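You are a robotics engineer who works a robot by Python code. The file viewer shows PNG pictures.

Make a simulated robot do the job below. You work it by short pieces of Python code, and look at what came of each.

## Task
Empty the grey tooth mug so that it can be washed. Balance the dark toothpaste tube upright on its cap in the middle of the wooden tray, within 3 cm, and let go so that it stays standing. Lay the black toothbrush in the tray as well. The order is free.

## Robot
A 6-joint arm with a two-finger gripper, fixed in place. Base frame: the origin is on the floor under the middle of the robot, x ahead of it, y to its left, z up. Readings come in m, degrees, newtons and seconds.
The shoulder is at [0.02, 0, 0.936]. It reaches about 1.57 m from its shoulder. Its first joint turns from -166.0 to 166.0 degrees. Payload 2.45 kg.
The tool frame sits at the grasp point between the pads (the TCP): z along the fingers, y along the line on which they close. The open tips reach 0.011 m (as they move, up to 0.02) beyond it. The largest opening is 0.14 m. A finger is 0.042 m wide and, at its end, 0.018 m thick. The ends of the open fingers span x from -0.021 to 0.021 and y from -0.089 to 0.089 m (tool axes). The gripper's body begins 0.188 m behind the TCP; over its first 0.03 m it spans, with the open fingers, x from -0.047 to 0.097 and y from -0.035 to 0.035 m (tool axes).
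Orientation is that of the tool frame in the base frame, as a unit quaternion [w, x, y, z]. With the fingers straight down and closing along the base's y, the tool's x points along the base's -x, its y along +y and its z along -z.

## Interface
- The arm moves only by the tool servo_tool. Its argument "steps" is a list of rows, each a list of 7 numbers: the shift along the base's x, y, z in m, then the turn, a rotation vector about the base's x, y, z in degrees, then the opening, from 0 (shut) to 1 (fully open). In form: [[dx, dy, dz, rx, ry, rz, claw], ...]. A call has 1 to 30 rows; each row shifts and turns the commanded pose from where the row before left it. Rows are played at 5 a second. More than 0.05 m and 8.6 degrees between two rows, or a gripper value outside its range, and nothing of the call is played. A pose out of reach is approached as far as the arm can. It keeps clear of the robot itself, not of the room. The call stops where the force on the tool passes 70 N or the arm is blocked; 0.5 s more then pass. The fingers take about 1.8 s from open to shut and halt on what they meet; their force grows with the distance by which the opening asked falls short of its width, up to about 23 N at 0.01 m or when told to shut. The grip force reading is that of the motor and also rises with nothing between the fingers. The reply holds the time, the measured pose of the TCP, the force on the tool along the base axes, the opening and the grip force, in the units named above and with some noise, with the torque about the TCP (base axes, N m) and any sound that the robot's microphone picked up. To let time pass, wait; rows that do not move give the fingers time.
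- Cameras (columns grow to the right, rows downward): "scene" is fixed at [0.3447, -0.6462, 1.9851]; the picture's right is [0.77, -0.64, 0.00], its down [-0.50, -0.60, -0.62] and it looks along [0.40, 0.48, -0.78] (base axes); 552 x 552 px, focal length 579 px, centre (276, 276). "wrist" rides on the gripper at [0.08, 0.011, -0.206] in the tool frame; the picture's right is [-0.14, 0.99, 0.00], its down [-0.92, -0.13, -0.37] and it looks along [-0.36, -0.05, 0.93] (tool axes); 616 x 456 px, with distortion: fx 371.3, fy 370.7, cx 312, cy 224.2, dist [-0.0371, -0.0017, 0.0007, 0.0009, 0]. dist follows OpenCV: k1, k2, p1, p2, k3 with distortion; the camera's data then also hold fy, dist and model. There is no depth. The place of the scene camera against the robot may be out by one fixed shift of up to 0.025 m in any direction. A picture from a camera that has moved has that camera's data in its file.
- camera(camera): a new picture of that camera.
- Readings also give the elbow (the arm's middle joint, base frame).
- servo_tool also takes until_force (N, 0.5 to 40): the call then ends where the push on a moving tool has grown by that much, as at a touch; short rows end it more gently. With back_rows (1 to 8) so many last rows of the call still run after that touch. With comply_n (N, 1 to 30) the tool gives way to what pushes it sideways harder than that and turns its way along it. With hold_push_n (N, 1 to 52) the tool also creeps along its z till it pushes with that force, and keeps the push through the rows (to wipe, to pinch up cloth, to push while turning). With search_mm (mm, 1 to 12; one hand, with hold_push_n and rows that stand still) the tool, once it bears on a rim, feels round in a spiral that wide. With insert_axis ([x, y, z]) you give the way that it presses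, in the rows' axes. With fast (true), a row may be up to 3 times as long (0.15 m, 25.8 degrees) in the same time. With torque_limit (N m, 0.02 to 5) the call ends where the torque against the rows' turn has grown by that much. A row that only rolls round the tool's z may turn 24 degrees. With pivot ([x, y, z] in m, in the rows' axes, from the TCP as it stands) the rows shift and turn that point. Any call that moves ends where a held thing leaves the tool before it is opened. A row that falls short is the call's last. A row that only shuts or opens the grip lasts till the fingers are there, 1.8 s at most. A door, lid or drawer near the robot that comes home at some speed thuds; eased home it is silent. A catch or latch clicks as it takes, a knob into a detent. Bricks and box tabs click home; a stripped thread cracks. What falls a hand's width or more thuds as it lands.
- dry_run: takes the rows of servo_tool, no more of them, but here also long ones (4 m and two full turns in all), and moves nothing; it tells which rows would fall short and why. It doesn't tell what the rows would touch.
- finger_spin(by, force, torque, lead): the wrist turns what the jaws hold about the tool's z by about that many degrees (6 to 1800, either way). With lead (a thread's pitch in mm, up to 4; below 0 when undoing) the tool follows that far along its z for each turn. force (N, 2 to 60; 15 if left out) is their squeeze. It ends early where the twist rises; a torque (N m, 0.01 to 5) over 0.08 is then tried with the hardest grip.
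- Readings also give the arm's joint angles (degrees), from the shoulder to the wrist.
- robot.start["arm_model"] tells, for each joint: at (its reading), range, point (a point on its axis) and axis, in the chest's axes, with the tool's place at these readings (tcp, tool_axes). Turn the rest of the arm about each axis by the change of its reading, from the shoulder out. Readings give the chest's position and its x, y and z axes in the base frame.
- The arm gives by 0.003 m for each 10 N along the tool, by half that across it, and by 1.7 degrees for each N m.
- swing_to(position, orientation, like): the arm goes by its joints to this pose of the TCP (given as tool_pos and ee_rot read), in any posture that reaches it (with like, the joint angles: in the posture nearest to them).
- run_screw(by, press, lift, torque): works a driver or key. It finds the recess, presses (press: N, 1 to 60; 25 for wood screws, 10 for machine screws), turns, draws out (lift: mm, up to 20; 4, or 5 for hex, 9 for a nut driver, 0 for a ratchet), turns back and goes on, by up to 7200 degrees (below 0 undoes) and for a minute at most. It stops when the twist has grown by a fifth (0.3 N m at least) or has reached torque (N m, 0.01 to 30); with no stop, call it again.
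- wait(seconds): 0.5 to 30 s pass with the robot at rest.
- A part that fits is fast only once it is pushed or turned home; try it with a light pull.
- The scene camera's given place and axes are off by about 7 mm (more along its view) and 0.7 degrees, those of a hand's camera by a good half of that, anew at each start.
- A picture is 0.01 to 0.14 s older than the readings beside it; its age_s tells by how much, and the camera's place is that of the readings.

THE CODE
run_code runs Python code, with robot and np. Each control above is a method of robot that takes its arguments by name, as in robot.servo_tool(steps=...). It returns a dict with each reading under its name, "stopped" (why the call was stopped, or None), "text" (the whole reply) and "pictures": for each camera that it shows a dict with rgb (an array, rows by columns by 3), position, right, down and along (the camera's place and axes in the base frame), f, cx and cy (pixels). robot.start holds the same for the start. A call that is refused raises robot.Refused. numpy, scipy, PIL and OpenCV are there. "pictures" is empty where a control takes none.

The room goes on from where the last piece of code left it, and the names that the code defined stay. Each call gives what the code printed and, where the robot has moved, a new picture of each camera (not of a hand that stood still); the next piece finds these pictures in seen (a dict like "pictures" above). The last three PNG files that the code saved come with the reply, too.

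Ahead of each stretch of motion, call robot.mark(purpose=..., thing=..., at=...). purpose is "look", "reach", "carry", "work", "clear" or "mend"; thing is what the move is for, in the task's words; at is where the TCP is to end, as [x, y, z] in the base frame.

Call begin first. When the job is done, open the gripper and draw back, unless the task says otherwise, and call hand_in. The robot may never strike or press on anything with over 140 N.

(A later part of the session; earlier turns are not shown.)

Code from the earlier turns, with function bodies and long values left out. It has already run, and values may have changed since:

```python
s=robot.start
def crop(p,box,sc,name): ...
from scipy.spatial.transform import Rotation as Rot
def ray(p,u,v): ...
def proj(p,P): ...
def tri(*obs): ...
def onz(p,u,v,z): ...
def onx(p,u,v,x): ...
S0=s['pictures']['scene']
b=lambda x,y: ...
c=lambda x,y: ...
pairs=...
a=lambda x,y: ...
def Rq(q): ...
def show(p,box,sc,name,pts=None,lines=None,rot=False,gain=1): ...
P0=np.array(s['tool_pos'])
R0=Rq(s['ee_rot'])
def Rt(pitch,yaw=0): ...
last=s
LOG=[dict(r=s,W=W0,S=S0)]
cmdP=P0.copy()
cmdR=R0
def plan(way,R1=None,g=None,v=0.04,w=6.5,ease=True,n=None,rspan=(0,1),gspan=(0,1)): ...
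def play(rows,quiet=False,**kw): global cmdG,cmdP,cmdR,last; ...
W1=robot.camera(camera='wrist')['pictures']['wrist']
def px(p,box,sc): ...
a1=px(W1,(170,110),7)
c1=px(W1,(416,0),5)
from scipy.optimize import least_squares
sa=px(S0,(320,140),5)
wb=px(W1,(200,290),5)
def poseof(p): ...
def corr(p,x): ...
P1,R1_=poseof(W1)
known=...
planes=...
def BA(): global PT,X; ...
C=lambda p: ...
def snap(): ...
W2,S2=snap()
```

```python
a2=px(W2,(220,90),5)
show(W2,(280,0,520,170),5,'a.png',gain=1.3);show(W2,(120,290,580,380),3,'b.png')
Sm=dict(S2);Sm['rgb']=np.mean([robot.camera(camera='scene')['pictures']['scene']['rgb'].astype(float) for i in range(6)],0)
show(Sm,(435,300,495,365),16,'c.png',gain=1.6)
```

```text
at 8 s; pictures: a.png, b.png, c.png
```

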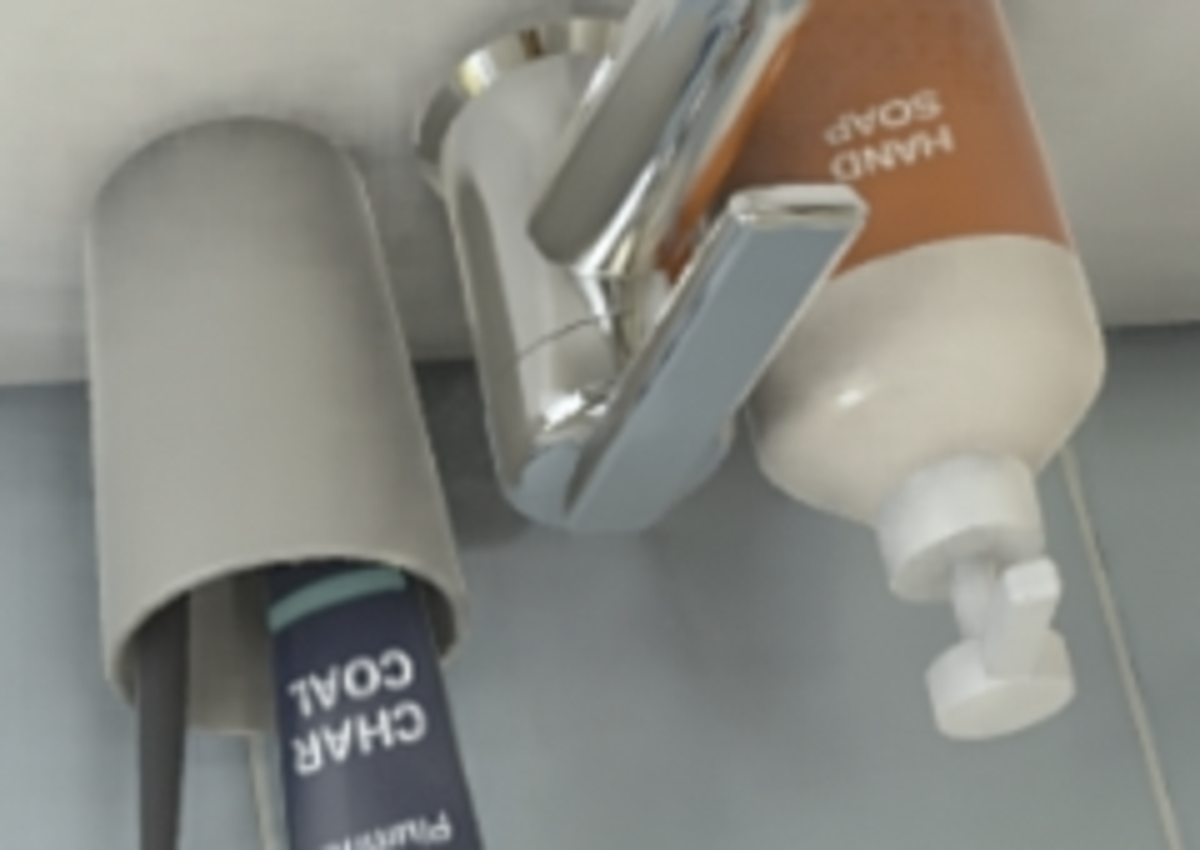

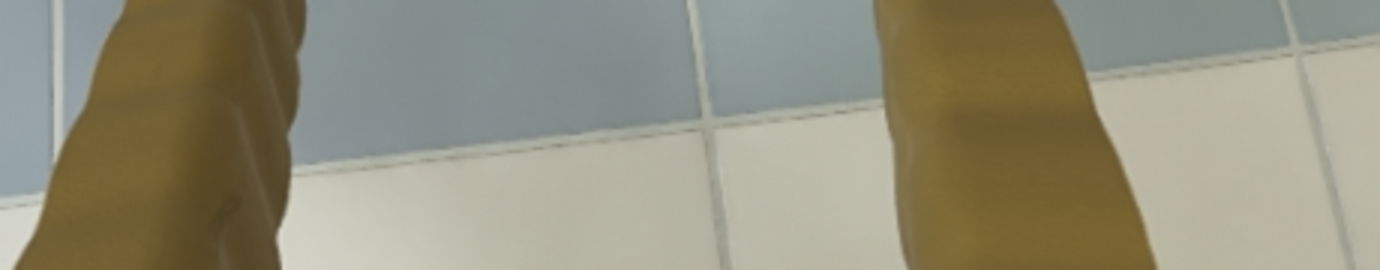

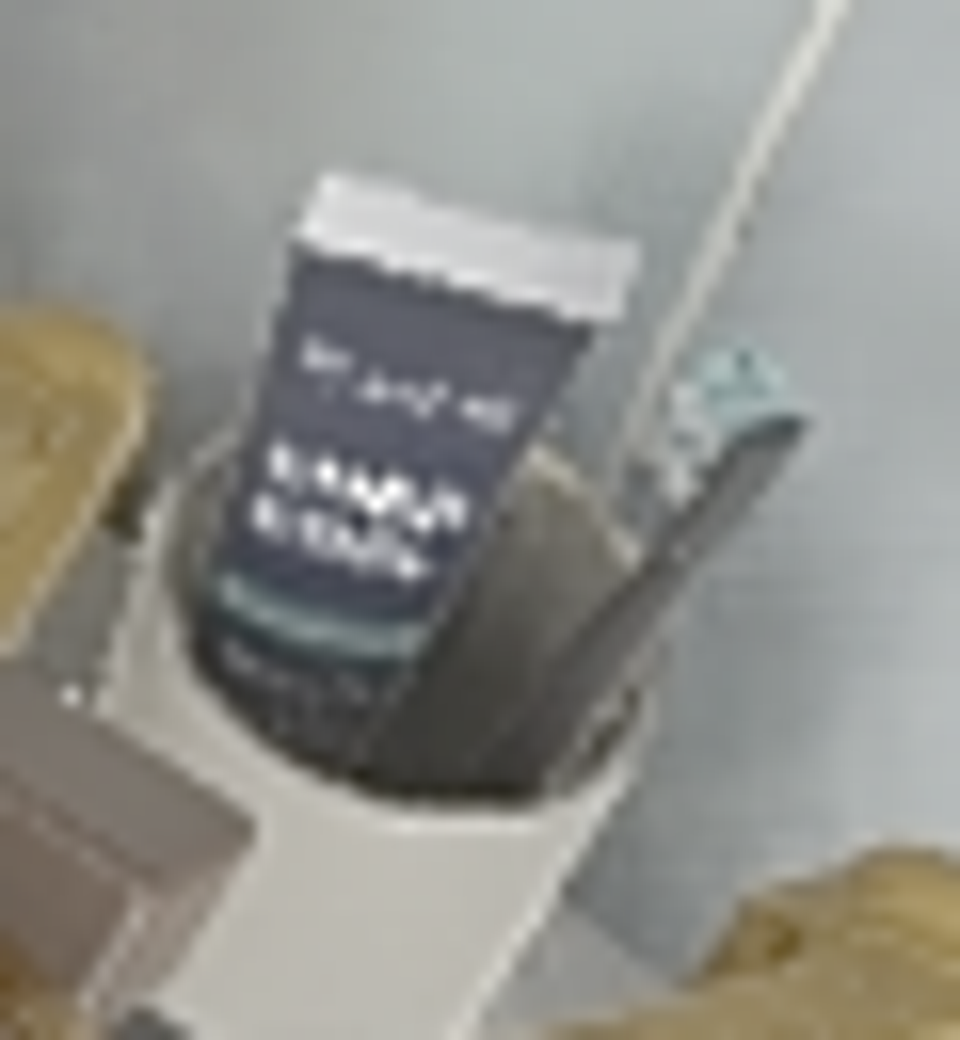

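```python
b2=px(W2,(280,0),5);c2=px(W2,(120,290),3);sm=px(S0,(435,300),16)
pairs['tubeL']=(sm(326,172),a1(446,1060),a2(816,557));pairs['tubeR']=(sm(642,245),a1(311,1116),a2(607,611))
pairs['pump']=pairs['pump']+(b2(1003,706),)
pairs['t1']+=(c2(1296,48),);pairs['t2']+=(c2(708,122),);pairs['plug']+=((W2,158,53),)
pairs['brtop']=(sm(778,422),a2(456,638))
pairs['crimpL']=(sm(292,240),a1(445,998),a2(803,482));pairs['crimpR']=(sm(608,325),a1(314,1048),a2(599,535))
BA()
# mug rim circle
rimobs=[b2(103,668),b2(135,603),b2(200,565),b2(320,547),b2(410,562),b2(467,615),b2(450,662),b2(230,734),b2(130,708),
 a1(178,765),a1(220,712),a1(330,689),a1(430,710),a1(490,765),a1(455,808),a1(290,831),
 sm(150,545),sm(190,675),sm(300,778),sm(450,820),sm(590,797),sm(652,700),sm(560,465),sm(210,450)]
def rres(x): return [np.linalg.norm(onz(C(p),u,v,x[2])[:2]-x[:2])-x[3] for p,u,v in rimobs]
o=least_squares(rres,[1.1,-.37,.92,.036]);rim=o.x;print('rim',rim,np.round(o.fun,4))
baseobs=[b2(110,175),b2(170,130),b2(240,116),b2(310,130),b2(350,160),a1(250,355),a1(330,335),a1(410,348),a(420,610),a(490,648),a(550,640)]
o=least_squares(lambda x:[np.linalg.norm(onz(C(p),u,v,x[0])[:2]-rim[:2])-x[1] for p,u,v in baseobs],[.82,.03]);print('base',o.x,np.round(o.fun,4))
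def fitline(obs,z0):
    def f(x):
        A=np.array([x[0],x[1],z0]);D=np.array([x[2],x[3],1.]);out=[]
        for p,u,v in obs:
            o,d=ray(C(p),u,v);n=np.cross(d,D);out.append((A-o)@n/np.linalg.norm(n))
        return out
    o=least_squares(f,[1.1,-.38,0,0]);print(o.x,np.round(o.fun,4));return o.x
br=fitline([a2(456,630),a2(457,480),a2(461,330),a2(464,190),a1(237,730),a1(222,820),sm(772,430),sm(660,570),sm(560,700)],.96)
tb=fitline([a2(711,584),a2(701,508),a2(674,325),a2(650,165),a1(379,1088),a1(384,900),a1(385,760),sm(484,208),sm(450,282),sm(325,600)],.96)
```

```text
cost 10.658984013233354 scene [ 0.0116  0.0103 -0.0265] [0.8548 0.3764 0.3358] wrist [0.0008 0.0006 0.0012] [ 0.4288  0.0261 -0.066 ]
trayA [0.5623 0.3334 0.6701] [[0.1, 0.3], [0.1, -0.0]]
trayB [0.7224 0.3832 0.6701] [[0.2, 0.2], [0.1, -0.0]]
trayC [0.6491 0.0488 0.6697] [[0.2, -1.4], [-0.3, -0.3]]
tab1 [0.518  0.5024 0.6415] [[-0.9, -0.3], [-0.2, 0.2]]
tab2 [0.4983 0.0803 0.6425] [[0.1, 0.1], [0.1, -0.1]]
tab3 [1.133  0.4724 0.6425] [[0.2, -0.0], [0.0, -0.2]]
wipe1 [0.9833 0.3511 0.7102] [[-0.5, -0.4], [-0.3, 0.2]]
wipe2 [0.9804 0.1579 0.7106] [[-0.2, 0.5], [-0.1, -0.1], [0.2, 0.5]]
wipe3 [1.0838 0.3467 0.7109] [[-0.0, -0.5], [-0.2, -0.1]]
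wipe4 [1.0839 0.1596 0.7135] [[0.1, 0.6], [0.8, 0.5], [-0.4, -0.6]]
tubeL [ 1.0905 -0.3352  0.9928] [[-0.1, -0.2], [-0.1, -0.2], [-0.0, 0.1]]
tubeR [ 1.1101 -0.3699  0.9936] [[-0.1, 0.6], [0.4, -0.3], [-0.1, 0.3]]
pump [ 1.0589 -0.2525  0.9567] [[0.2, -0.1], [-0.1, 0.3], [0.1, -0.2]]
levL [ 0.9934 -0.297   0.9106] [[-0.0, 0.5], [0.2, 0.2]]
levR [ 0.9934 -0.3138  0.911 ] [[-0.0, 0.5], [0.2, 0.2]]
label [1.0337 0.2509 0.7177] [[-0.1, -0.3], [0.0, 0.4], [-0.1, -0.5]]
t1 [ 1.1493 -0.1628  1.0995] [[-0.1, -0.0], [0.1, -0.2], [-0.1, 0.3]]
t2 [ 1.1501 -0.3643  1.0996] [[-0.2, -0.0], [0.1, -0.1], [-0.1, -0.0]]
t3 [1.1495 0.0377 0.8004] [[-0.0, -0.1], [-0.1, -0.0]]
plug [ 1.0804 -0.5249  0.8322] [[0.3, 0.0], [-0.2, 0.3], [0.2, -0.2]]
brtop [ 1.0979 -0.3989  0.9995] [[0.1, 0.1], [0.0, 0.0]]
crimpL [ 1.0894 -0.3355  0.9791] [[0.2, -0.2], [-0.2, -0.4], [0.1, 0.1]]
crimpR [ 1.1088 -0.3697  0.979 ] [[-0.3, -0.0], [0.1, 0.0], [-0.2, 0.0]]
known [-0.2346  0.1539]
known [0.9211 0.839 ]
known [-0.1637 -1.6267]
known [0.2016 0.0926]
rim [ 1.1015 -0.3649  0.9139  0.0342] [ 0.0005  0.0017  0.0024  0.0006 -0.0001  0.0007  0.0012 -0.0002  0.0001
 -0.0001 -0.0013 -0.0003 -0.0011  0.     -0.0008  0.0006  0.0006 -0.0009
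 -0.0009 -0.0011  0.0002 -0.0016  0.0001 -0.0002]
base [0.8154 0.0288] [-0.0002  0.0007  0.0005  0.0003  0.0005  0.0003 -0.0006 -0.0003 -0.0002
 -0.0008 -0.0002]
[ 1.0981 -0.3939 -0.0031 -0.127 ] [-0.0001 -0.0004 -0.0002 -0.0001 -0.0002  0.0003  0.0001  0.0004  0.0002]
[ 1.1002 -0.3524 -0.0044  0.004 ] [ 0.0001  0.0004  0.0008  0.0011 -0.0002  0.0001 -0.0004 -0.0005 -0.0002
 -0.0013]
at 8 s; pictures: none, as the robot has not moved
```

```python
show(W2,(175,185,265,305),9,'a.png',gain=1.5);show(W2,(370,160,460,280),9,'b.png',gain=1.5);show(Sm,(400,305,510,400),10,'c.png',gain=1.2)
```

```text
at 8 s; pictures: a.png, b.png, c.png
```

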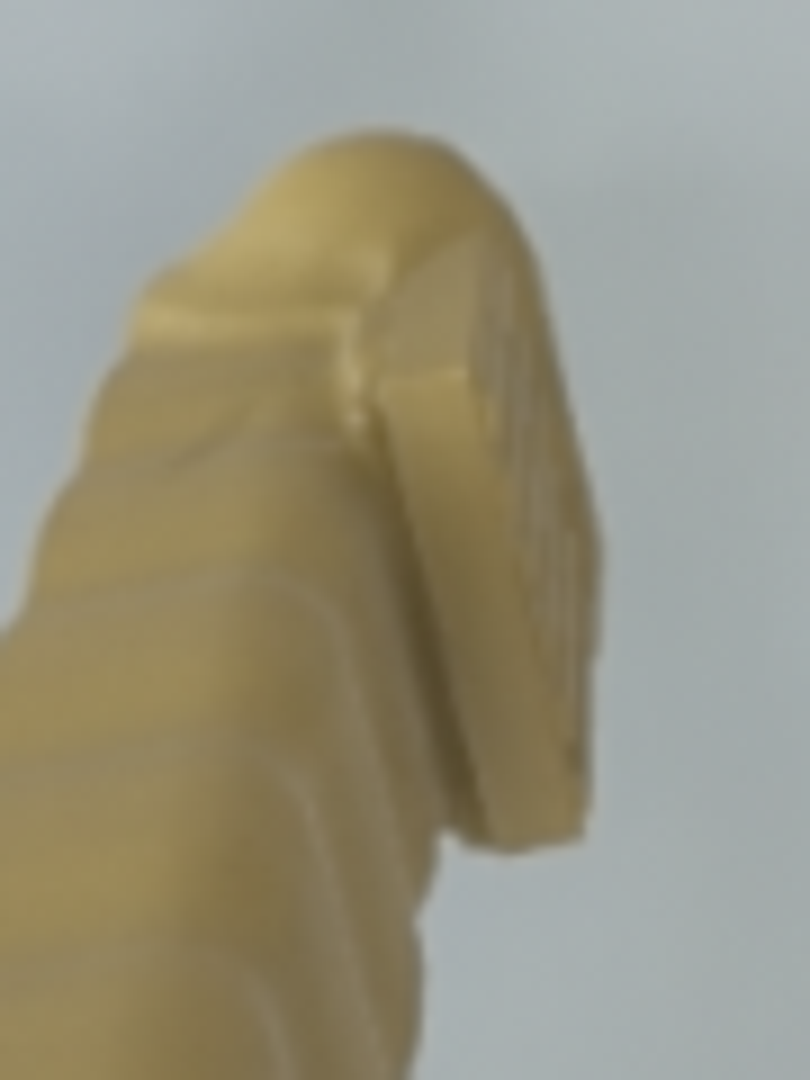

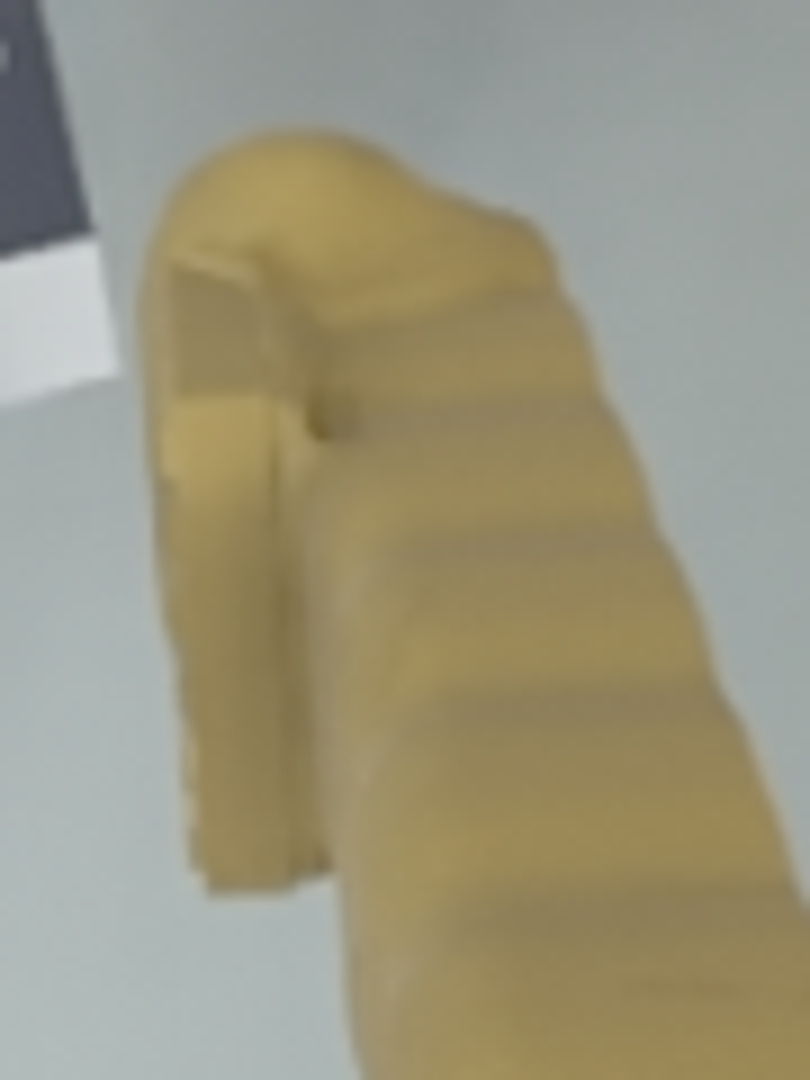

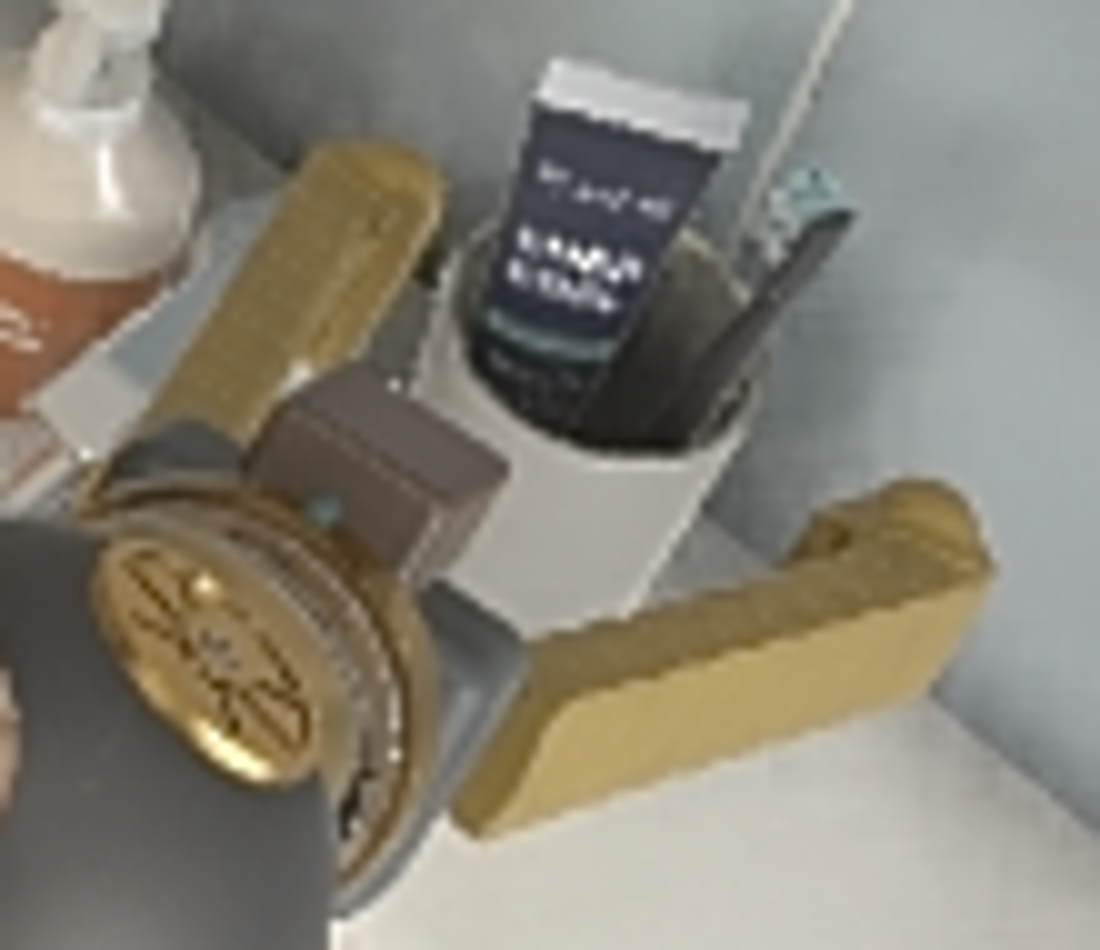

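```python
ub=np.array([br[2],br[3],1]);ub/=np.linalg.norm(ub)
brp=lambda z:np.array([br[0]+br[2]*(z-.96),br[1]+br[3]*(z-.96),z])
cd=(PT['tubeL']+PT['crimpL']-PT['tubeR']-PT['crimpR']);cd[2]=0;cd/=np.linalg.norm(cd);nd=np.array([cd[1],-cd[0],0]);print(cd,nd)
tc=np.array([1.0999,-.3525,0]);th=np.linspace(0,2*np.pi,60)
tubeP=np.vstack([tc+[0,0,z]+np.outer(np.cos(th),cd)*np.interp(z,[.84,.98],[.014,.020])+np.outer(np.sin(th),nd)*np.interp(z,[.84,.91,.98],[.014,.012,.002]) for z in np.arange(.84,.995,.003)])
rimP=np.c_[rim[0]+rim[3]*np.cos(th),rim[1]+rim[3]*np.sin(th),np.full(60,rim[2])]
headP=np.array([brp(z)+[dx,dy,0] for z in np.arange(.972,1.0,.003) for dx in(-.006,0,.006) for dy in(0,.007,.014)])
def clear(P,R,op,Q):
    q=R.inv().apply(Q-P);q[:,1]=abs(q[:,1])
    lo=np.array([-.021,op/2,-.19]);hi=np.array([.021,op/2+.022,.02])
    return np.linalg.norm(np.maximum(0,np.maximum(lo-q,q-hi)),axis=1).min()
def Rb(yaw,a):
    h=np.array([np.cos(np.radians(yaw)),np.sin(np.radians(yaw)),0]);h-=ub*(h@ub);h/=np.linalg.norm(h)
    z=np.sin(np.radians(a))*h-np.cos(np.radians(a))*ub;y=np.cross(ub,h)
    return Rot.from_matrix(np.c_[np.cross(y,z),y,z])
for yaw in(20,30,40,50,60,70):
  for aa in(60,70,75):
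    R=Rb(yaw,aa);P=brp(.944)-R.apply([0,0,.005])
    print(yaw,aa,[round(min(clear(P,R,op,Q) for op in(.008,.016,.026)),4) for Q in(tubeP,rimP,headP)],'cam',P+R.apply([.08,.011,-.206]))
```

```text
[-0.4927  0.8702  0.    ] [0.8702 0.4927 0.    ]
20 60 [np.float64(0.0), np.float64(0.0033), np.float64(0.0011)] cam [ 0.8848 -0.4611  0.971 ]
20 70 [np.float64(0.0), np.float64(0.0044), np.float64(0.0036)] cam [ 0.8822 -0.4571  0.932 ]
20 75 [np.float64(0.0), np.float64(0.005), np.float64(0.0043)] cam [ 0.8833 -0.4543  0.9125]
30 60 [np.float64(0.0), np.float64(0.0034), np.float64(0.0013)] cam [ 0.8993 -0.4967  0.9666]
30 70 [np.float64(0.0), np.float64(0.0043), np.float64(0.0039)] cam [ 0.8969 -0.4932  0.9275]
30 75 [np.float64(0.0), np.float64(0.0053), np.float64(0.005)] cam [ 0.898  -0.4902  0.908 ]
40 60 [np.float64(0.0), np.float64(0.0038), np.float64(0.0012)] cam [ 0.9199 -0.5293  0.9625]
40 70 [np.float64(0.0013), np.float64(0.0045), np.float64(0.004)] cam [ 0.9177 -0.5262  0.9233]
40 75 [np.float64(0.0026), np.float64(0.0054), np.float64(0.0051)] cam [ 0.9187 -0.5231  0.9039]
50 60 [np.float64(0.0009), np.float64(0.0037), np.float64(0.0015)] cam [ 0.9459 -0.558   0.9589]
50 70 [np.float64(0.0037), np.float64(0.0047), np.float64(0.0042)] cam [ 0.9441 -0.5553  0.9197]
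50 75 [np.float64(0.0051), np.float64(0.0056), np.float64(0.0053)] cam [ 0.9449 -0.552   0.9003]
60 60 [np.float64(0.0022), np.float64(0.0039), np.float64(0.002)] cam [ 0.9766 -0.5819  0.956 ]
60 70 [np.float64(0.005), np.float64(0.005), np.float64(0.0045)] cam [ 0.9752 -0.5794  0.9168]
60 75 [np.float64(0.0065), np.float64(0.0059), np.float64(0.0055)] cam [ 0.9759 -0.576   0.8974]
70 60 [np.float64(0.0035), np.float64(0.0042), np.float64(0.0024)] cam [ 1.0111 -0.6001  0.9538]
70 70 [np.float64(0.006), np.float64(0.0052), np.float64(0.0048)] cam [ 1.0102 -0.5978  0.9145]
70 75 [np.float64(0.0073), np.float64(0.0063), np.float64(0.0057)] cam [ 1.0107 -0.5943  0.8952]
at 8 s; pictures: none, as the robot has not moved
```

```python
Rg=Rb(50,72);Pg=brp(.944)-Rg.apply([0,0,.005]);Ppre=Pg-Rg.apply([0,0,.04]);print(Pg,Ppre)
rows=plan([Ppre-Rg.apply([0,0,.03])+[0,0,.02],Ppre],Rg,g=.028/.14,v=.025,w=6)
d=robot.dry_run(steps=rows.tolist());print(len(rows),d['text'])
if 'every row is in reach' in d['text']:
    robot.mark(purpose='reach',thing='black toothbrush',at=Pg.tolist())
    r=play(rows);W3,S3=snap()
    Pm,Rm=poseof(W3)
    show(C(W3),(220,120,420,330),5,'a.png',pts=[Pm,brp(.944),PT['tubeL'],PT['tubeR']],lines=[[brp(.91),brp(1.0)],rimP],gain=1.3)
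    show(C(S3),(420,290,520,400),9,'b.png',pts=[Pm,brp(.944)],gain=1.3)
```

```text
[ 1.0951 -0.3956  0.9451] [ 1.0705 -0.426   0.9536]
11 every row is in reach
3 None 
 time_s: 10.8
tool_pos: [1.0732, -0.4265, 0.9524]
ee_rot: [0.554, -0.308, 0.716, 0.293]
force: [0.3, 0.1, -1.0]
wrist_torque: [0.01, 0.01, 0.02]
gripper_width: 0.0272
finger_force: 0.1
joint angles: [38.4, 56.7, 0.0, 67.4, 80.1, 82.9, -118.4]
elbow: [0.4993, -0.3778, 1.2803]
joints allow a turn about the tool's z of: [290.0, -50.0]
chest position: [-0.0009, 0.0093, 0.9388]
chest axes: [[1.0, -0.0002, 0.0008], [0.0002, 1.0, -0.0097], [-0.0008, 0.0097, 1.0]] 
cmd [ 1.0705 -0.426   0.9536] rot err [-0.0966  0.0262  0.1674]
at 11 s; pictures: scene, wrist, a.png, b.png
```

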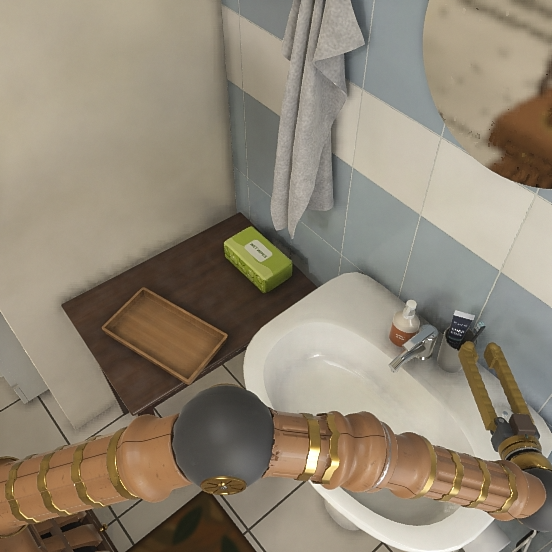

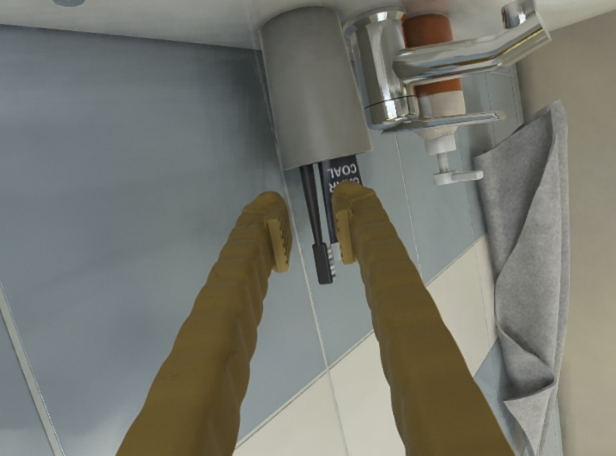

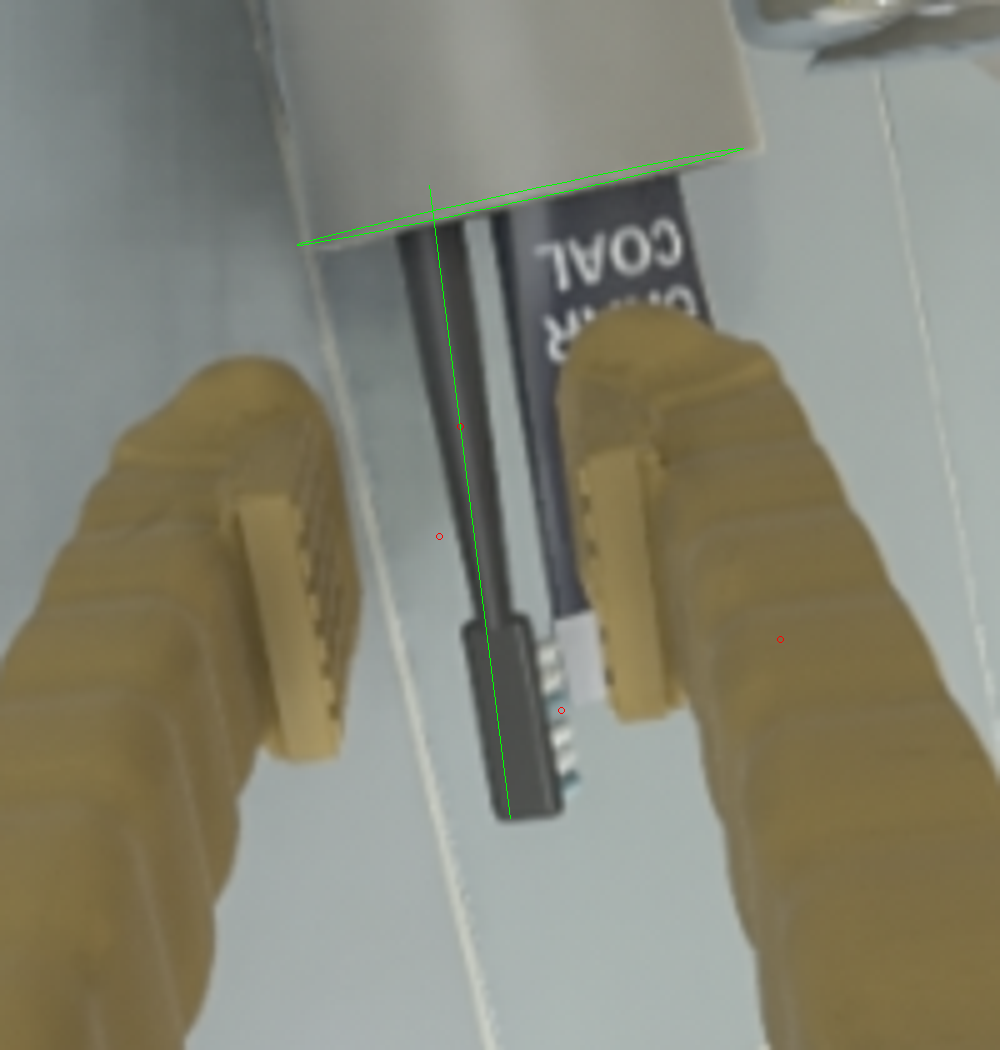

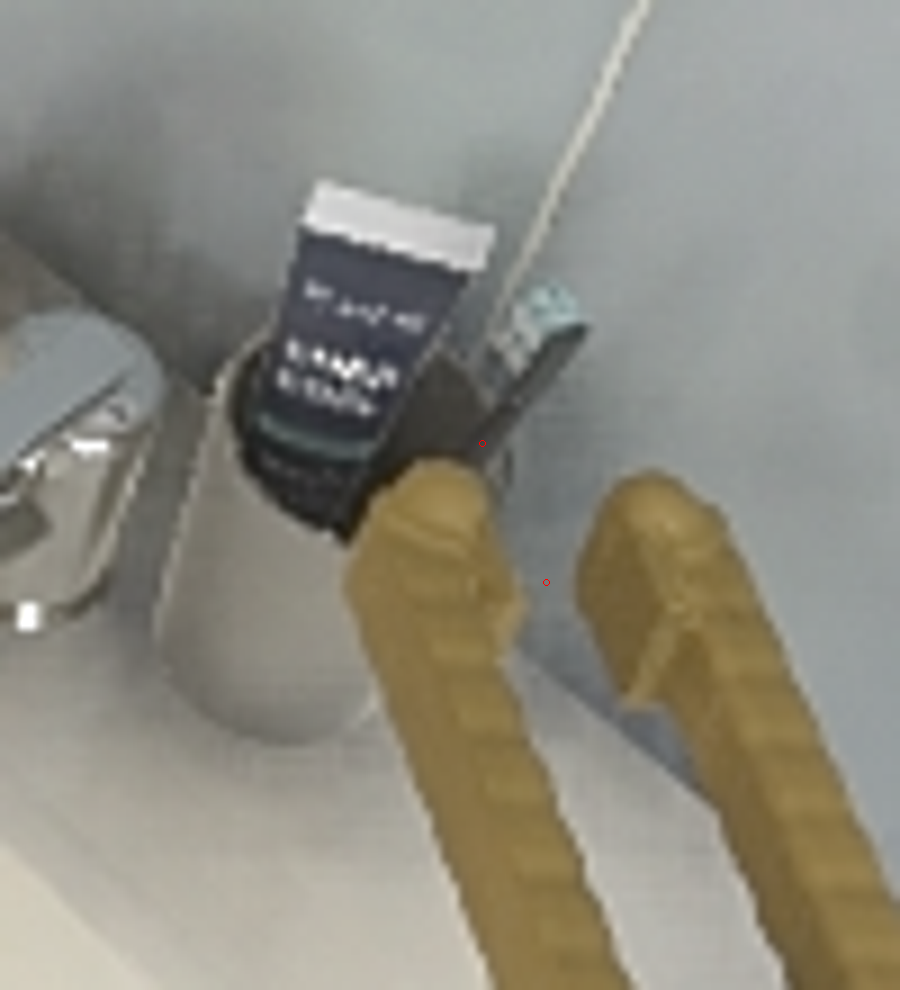

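```python
rr=robot.camera(camera='wrist');print(rr['text'],rr.keys())
for L in LOG:
    w=L['r']['pictures']['wrist'];P=np.array(L['r']['tool_pos']);R=Rq(L['r']['ee_rot'])
    print(R.inv().apply(w['position']-P),L['W']['position']-w['position'])
Pm,Rm=poseof(W3)
def tool_on(p,u,v,ax,val):
    P,R=poseof(p);o,d=ray(C(p),u,v);o=R.inv().apply(o-P);d=R.inv().apply(d);return o+d*(val-o[ax])/d[ax]
a3=px(W3,(220,120),5)
for q in[(292,495),(580,455),(343,755),(615,718)]: print(tool_on(*a3(*q),2,-.015))
for q in[px(W2,(175,185),9)(468,372),px(W2,(370,160),9)(170,395),px(W2,(175,185),9)(583,838),px(W2,(370,160),9)(205,892)]: print(tool_on(*q,2,-.02))
for q in[(432,226),(462,426),(493,612),(530,818)]: print('brush',tool_on(*a3(*q),2,.043))
print(Rm.inv().apply(brp(.944)-Pm))
```

```text
taken dict_keys(['stopped', 'text', 'taken', 'pictures'])
[ 0.0779  0.0116 -0.2057] [0. 0. 0.]
Traceback (most recent call last):
  File "code14", line 4, in <module>
    w=L['r']['pictures']['wrist'];P=np.array(L['r']['tool_pos']);R=Rq(L['r']['ee_rot'])
      ~~~~~~~~~~~~~~~~~~^^^^^^^^^
KeyError: 'wrist'
at 11 s; pictures: none, as the robot has not moved
```

```python
for L in LOG:
    w=L['W'];P=np.array(L['r']['tool_pos']);R=Rq(L['r']['ee_rot'])
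    print(R.inv().apply(w['position']-P),R.inv().apply(w['along']))
print(rr['pictures']['wrist']['position']-W3['position'])
Pm,Rm=poseof(W3)
def tool_on(p,u,v,ax,val):
    P,R=poseof(p);o,d=ray(C(p),u,v);o=R.inv().apply(o-P);d=R.inv().apply(d);return o+d*(val-o[ax])/d[ax]
a3=px(W3,(220,120),5)
for q in[(292,495),(580,455),(343,755),(615,718)]: print(tool_on(*a3(*q),2,-.015))
for q in[px(W2,(175,185),9)(468,372),px(W2,(370,160),9)(170,395),px(W2,(175,185),9)(583,838),px(W2,(370,160),9)(205,892)]: print(tool_on(*q,2,-.02))
for q in[(432,226),(462,426),(493,612),(530,818)]: print('brush',tool_on(*a3(*q),2,.043))
print(Rm.inv().apply(brp(.944)-Pm))
```

```text
[ 0.0779  0.0116 -0.2057] [-0.3638 -0.0516  0.93  ]
[ 0.0792  0.0118 -0.2074] [-0.3649 -0.0508  0.9296]
[ 0.0818  0.0111 -0.2062] [-0.3653 -0.0512  0.9295]
[ 0.0811  0.013  -0.2069] [-0.3633 -0.0501  0.9303]
[0. 0. 0.]
[ 0.0129 -0.0144 -0.015 ]
[ 0.0132  0.0175 -0.015 ]
[-0.0196 -0.0139 -0.015 ]
[-0.0191  0.0179 -0.015 ]
[ 0.0149 -0.0438 -0.02  ]
[ 0.0156  0.0432 -0.02  ]
[-0.0172 -0.0436 -0.02  ]
[-0.017   0.0433 -0.02  ]
brush [0.0283 0.0024 0.043 ]
brush [-0.0005  0.0026  0.043 ]
brush [-0.0295  0.0033  0.043 ]
brush [-0.0645  0.0044  0.043 ]
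[-0.0008  0.0024  0.0435]
at 11 s; pictures: none, as the robot has not moved
```

```python
robot.mark(purpose='reach',thing='black toothbrush',at=Pg.tolist())
rows=plan([Pg+Rg.apply([0,.0005,-.0005])],g=.024/.14,v=.010)
rows=np.vstack([rows,[0,0,0,0,0,0,.024/.14],[0,0,0,0,0,0,0],[0,0,0,0,0,0,0]])
r=play(rows);W4,S4=snap();Pm,Rm=poseof(W4)
show(C(W4),(220,120,420,330),5,'a.png',pts=[Pm,brp(.944),PT['tubeL'],PT['tubeR']],lines=[[brp(.91),brp(1.0)],rimP],gain=1.3)
show(C(S4),(420,290,520,400),9,'b.png',pts=[Pm,PT['brtop'],PT['tubeL'],PT['tubeR']],gain=1.3)
```

```text
4 None 
 time_s: 13.5
tool_pos: [1.0973, -0.3966, 0.944]
ee_rot: [0.553, -0.309, 0.716, 0.292]
force: [-0.4, 0.5, -0.5]
mean force: [-0.07, 0.17, 0.04]
wrist_torque: [-0.02, -0.01, -0.01]
gripper_width: 0.0125
finger_force: 22.6
joint angles: [36.4, 57.1, 0.0, 67.4, 81.3, 81.2, -118.7]
elbow: [0.5149, -0.3639, 1.2746]
joints allow a turn about the tool's z of: [290.0, -50.0]
chest position: [-0.0008, 0.0093, 0.9388]
chest axes: [[1.0, -0.0002, 0.0008], [0.0002, 1.0, -0.0098], [-0.0008, 0.0098, 1.0]] 
cmd [ 1.0944 -0.3957  0.9452] rot err [-0.2774  0.0396  0.2195]
at 14 s; pictures: scene, wrist, a.png, b.png
```

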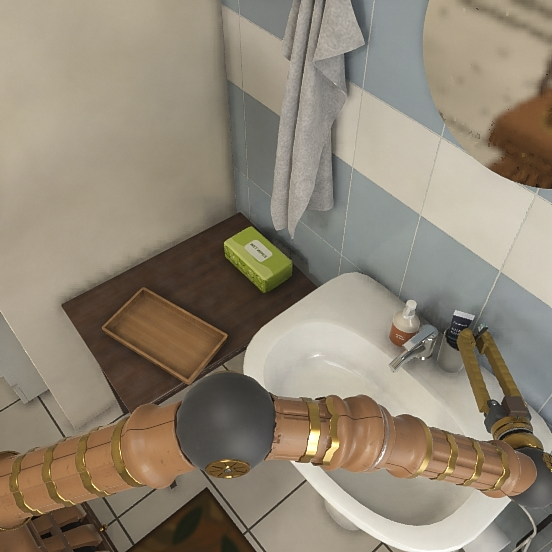

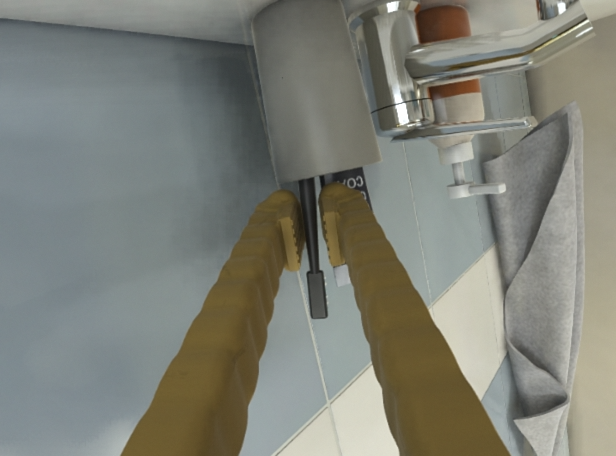

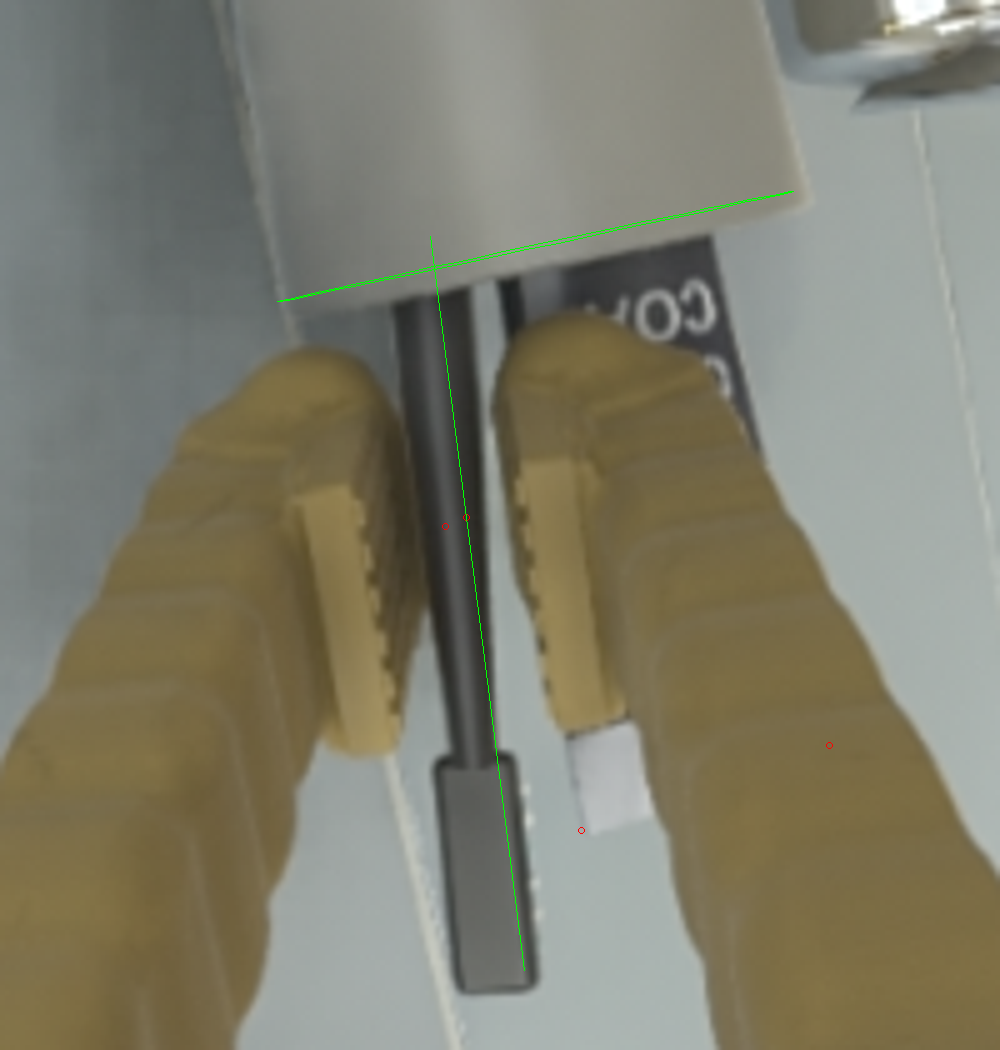

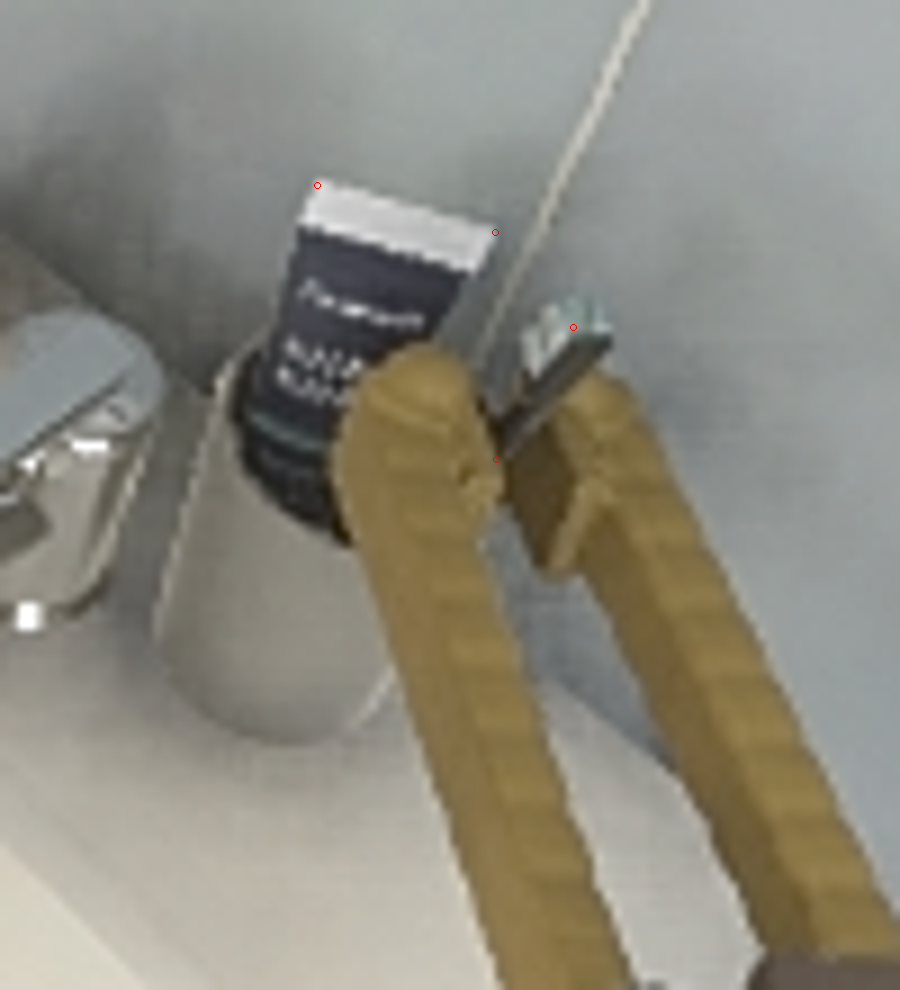

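```python
Pl=cmdP+np.array([0,-.0145,.135])
robot.mark(purpose='carry',thing='black toothbrush',at=Pl.tolist())
r=play(plan([Pl],v=.02));W5,S5=snap();Pm,Rm=poseof(W5)
show(C(W5),(200,0,440,330),3,'a.png',gain=1.3)
show(C(S5),(420,250,540,400),7,'b.png',pts=[Pm,PT['tubeL'],PT['tubeR']],lines=[rimP],gain=1.3)
```

```text
5 None 
 time_s: 15.9
tool_pos: [1.0949, -0.4097, 1.0779]
ee_rot: [0.553, -0.308, 0.717, 0.291]
force: [-0.8, -0.6, 0.4]
wrist_torque: [-0.02, 0.0, -0.02]
gripper_width: 0.0125
finger_force: 23.4
joint angles: [37.0, 52.3, 0.0, 62.5, 79.6, 83.3, -109.1]
elbow: [0.4859, -0.3513, 1.3267]
joints allow a turn about the tool's z of: [280.0, -60.0]
chest position: [-0.0008, 0.0093, 0.9388]
chest axes: [[1.0, -0.0002, 0.0008], [0.0002, 1.0, -0.0098], [-0.0008, 0.0098, 1.0]] 
cmd [ 1.0944 -0.4102  1.0802] rot err [-0.3294  0.1016  0.0387]
at 16 s; pictures: scene, wrist, a.png, b.png
```

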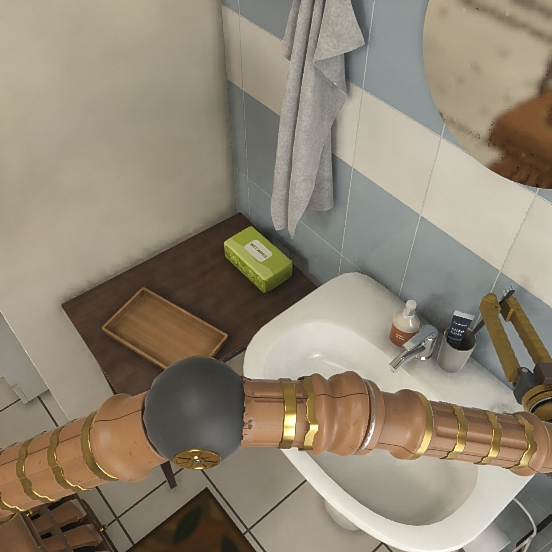

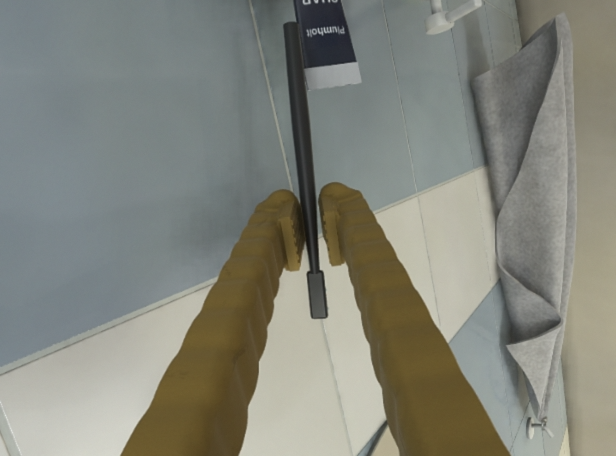

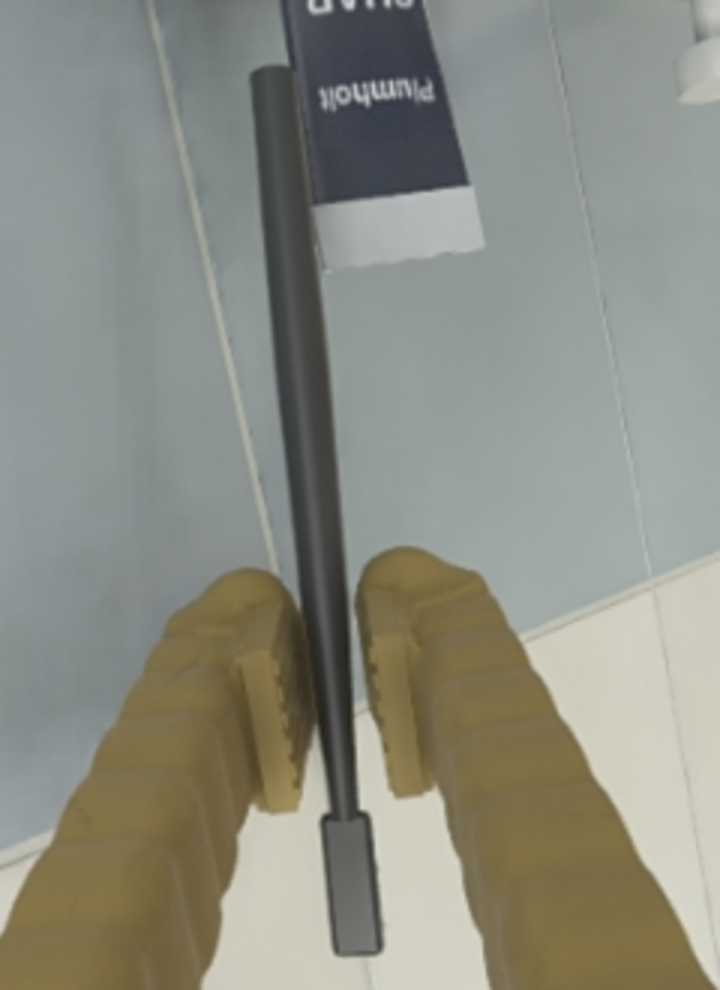

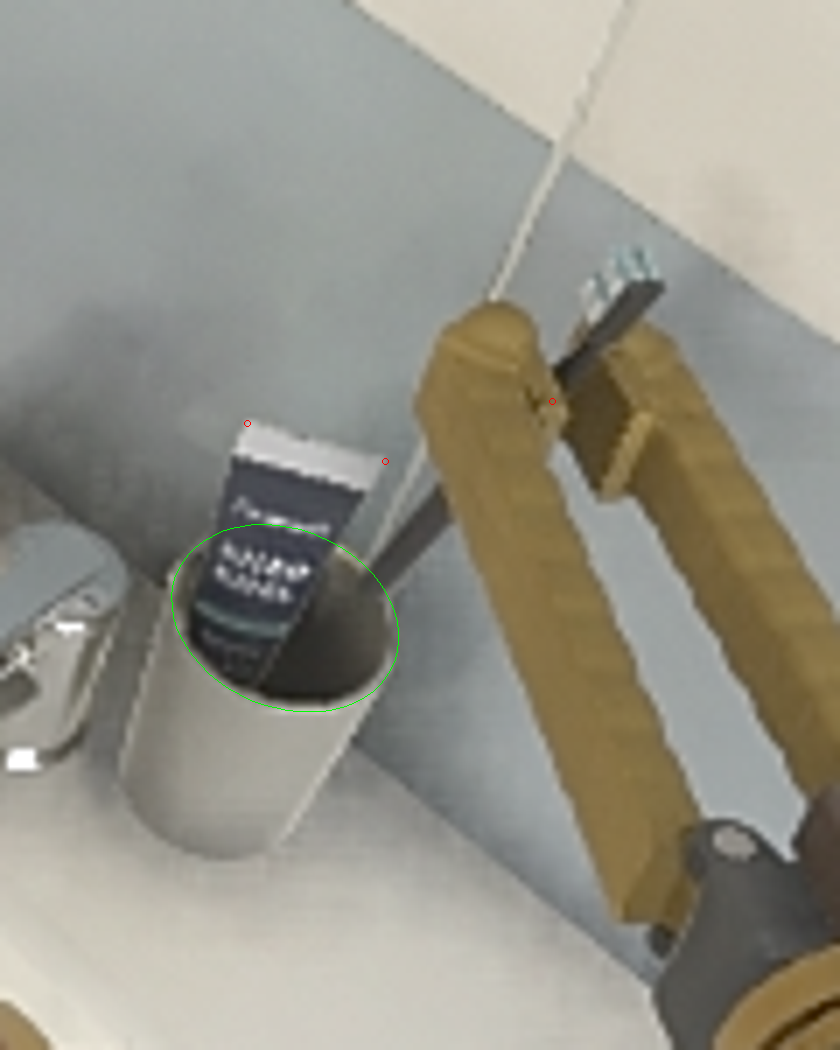

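```python
a5=px(W5,(200,0),3);s5=px(S5,(420,250),7)
def ctri(*obs): return tri(*[(C(p),u,v) for p,u,v in obs])
top,e1=ctri(a5(359,952),s5(650,283));bot,e2=ctri(a5(272,72),s5(378,582))
print(top,e1,bot,e2,np.linalg.norm(top-bot))
topT=Rm.inv().apply(top-Pm);botT=Rm.inv().apply(bot-Pm);print(topT,botT,np.degrees(np.arctan2((botT-topT)[2],(botT-topT)[0])))
A_,B_,C_=PT['trayA'],PT['trayB'],PT['trayC'];D_=onz(C(S0),*b(711,542)[1:],.67)
trc=(A_+B_+C_+D_)/4;el=(A_-C_+B_-D_);el[2]=0;el/=np.linalg.norm(el);ew=np.array([el[1],-el[0],0])
print(D_,trc,el,ew,np.linalg.norm(A_-C_),np.linalg.norm(A_-B_))
yawT=np.degrees(np.arctan2(-el[1],-el[0]));print(yawT)
```

```text
[ 1.0979 -0.417   1.1344] [0.0004, 0.0004] [ 1.1    -0.3858  0.9577] [0.001, 0.001] 0.17948050615048078
[-0.0547 -0.0026 -0.016 ] [0.1131 0.0022 0.0476] 20.75532947655554
[0.8071 0.1008 0.67  ] [0.6852 0.2165 0.67  ] [-0.2895  0.9572  0.    ] [0.9572 0.2895 0.    ] 0.2975076604265174 0.16764035772882685
-73.17058476827401
at 16 s; pictures: none, as the robot has not moved
```

```python
am=s['arm_model'];chP=np.array(s['chest position']);chR=np.array(s['chest axes']).T
def fk(q):
    T=np.eye(4);pts=[]
    for i in range(7):
        p=np.array(am['point'][i]);pts.append(chP+chR@(T[:3,:3]@p+T[:3,3]))
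        Rj=Rot.from_rotvec(np.array(am['axis'][i])*np.radians(q[i]-am['at'][i])).as_matrix()
        M=np.eye(4);M[:3,:3]=Rj;M[:3,3]=p-Rj@p;T=T@M
    return chP+chR@(T[:3,:3]@am['tcp']+T[:3,3]),Rot.from_matrix(chR@T[:3,:3]@np.array(am['tool_axes']).T),np.array(pts)
def ik(P,R,q0):
    def f(q):
        p,r,_=fk(q);return np.r_[(p-P),(r*R.inv()).as_rotvec()*.3,1e-6*(q-q0)]
    return least_squares(f,q0).x
def trace(rows,extra=None):
    P=cmdP.copy();R=cmdR;q=np.array(last['joint angles'],float)
    for w in rows:
        P=P+w[:3];R=Rot.from_rotvec(w[3:6],degrees=True)*R;q=ik(P,R,q)
        print(np.round(P,3),np.round(q).astype(int),'wrist',np.round(fk(q)[2][5],2),'' if extra is None else np.round(P+R.apply(extra),3))
Rp=Rt(-13,yawT-1.6);Pp=trc-.035*el+.041*ew;Pp[2]=.648+.027
Ph=Pp+[0,0,.075]
rows=plan([[.88,-.42,1.11],[.74,.16,1.0],Ph],Rp,v=.045,w=7.5,rspan=(.04,.95))
print(len(rows));trace(rows,botT);print(robot.dry_run(steps=rows.tolist())['text'])
```

```text
23
[ 1.082 -0.41   1.082] [  37   50    0   66   80   83 -110] wrist [ 0.89 -0.65  1.15] [ 1.088 -0.386  0.962]
[ 1.059 -0.406  1.084] [  38   48    0   70   80   83 -112] wrist [ 0.86 -0.65  1.15] [ 1.064 -0.382  0.964]
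[ 1.025 -0.393  1.085] [  38   43    0   78   79   79 -111] wrist [ 0.82 -0.62  1.17] [ 1.022 -0.366  0.965]
[ 0.991 -0.369  1.083] [  38   38    0   86   79   73 -108] wrist [ 0.77 -0.58  1.18] [ 0.978 -0.34   0.965]
[ 0.961 -0.339  1.079] [  37   34    0   94   79   68 -104] wrist [ 0.74 -0.53  1.2 ] [ 0.939 -0.306  0.963]
[ 0.935 -0.307  1.073] [  35   29    0  100   79   62 -100] wrist [ 0.71 -0.48  1.21] [ 0.905 -0.27   0.959]
[ 0.911 -0.272  1.065] [ 33  26   0 106  79  56 -94] wrist [ 0.68 -0.43  1.22] [ 0.874 -0.231  0.956]
[ 0.89  -0.237  1.056] [ 31  22   0 110  79  50 -87] wrist [ 0.66 -0.38  1.23] [ 0.846 -0.19   0.951]
[ 0.871 -0.2    1.046] [ 28  19   0 114  77  44 -79] wrist [ 0.65 -0.33  1.24] [ 0.821 -0.148  0.946]
[ 0.853 -0.164  1.034] [ 24  17   0 117  74  38 -69] wrist [ 0.64 -0.28  1.25] [ 0.799 -0.105  0.941]
[ 0.837 -0.127  1.021] [ 20  15   0 119  69  33 -57] wrist [ 0.64 -0.23  1.25] [ 0.779 -0.062  0.934]
[ 0.822 -0.09   1.007] [ 16  14   0 120  62  29 -42] wrist [ 0.64 -0.18  1.25] [ 0.762 -0.018  0.927]
[ 0.808 -0.053  0.991] [ 12  14   0 121  52  26 -24] wrist [ 0.64 -0.13  1.25] [0.747 0.025 0.918]
[ 0.795 -0.017  0.973] [  8  14   0 121  41  25  -5] wrist [ 0.65 -0.09  1.25] [0.734 0.067 0.908]
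[0.783 0.019 0.954] [  4  15   0 121  32  26  13] wrist [ 0.66 -0.05  1.24] [0.724 0.109 0.897]
[0.772 0.054 0.933] [  1  16   0 120  24  28  28] wrist [ 0.67 -0.01  1.23] [0.715 0.15  0.883]
[0.762 0.087 0.909] [ -2  18   0 120  20  30  41] wrist [0.69 0.03 1.21] [0.709 0.189 0.866]
[0.753 0.119 0.882] [ -5  20   0 118  18  33  51] wrist [0.7  0.06 1.19] [0.705 0.225 0.846]
[0.746 0.147 0.852] [ -7  23   0 117  18  35  58] wrist [0.72 0.09 1.17] [0.704 0.258 0.822]
[0.74  0.171 0.818] [ -8  27   0 116  19  37  64] wrist [0.74 0.11 1.13] [0.705 0.286 0.793]
[0.736 0.186 0.785] [ -9  30   0 115  21  38  67] wrist [0.76 0.12 1.1 ] [0.707 0.303 0.764]
[0.735 0.193 0.762] [-10  31   0 116  22  36  66] wrist [0.75 0.12 1.07] [0.705 0.31  0.741]
[0.735 0.195 0.75 ] [-10  32   0 116  23  35  65] wrist [0.75 0.13 1.06] [0.705 0.312 0.729]
every row is in reach
at 16 s; pictures: scene, wrist
```

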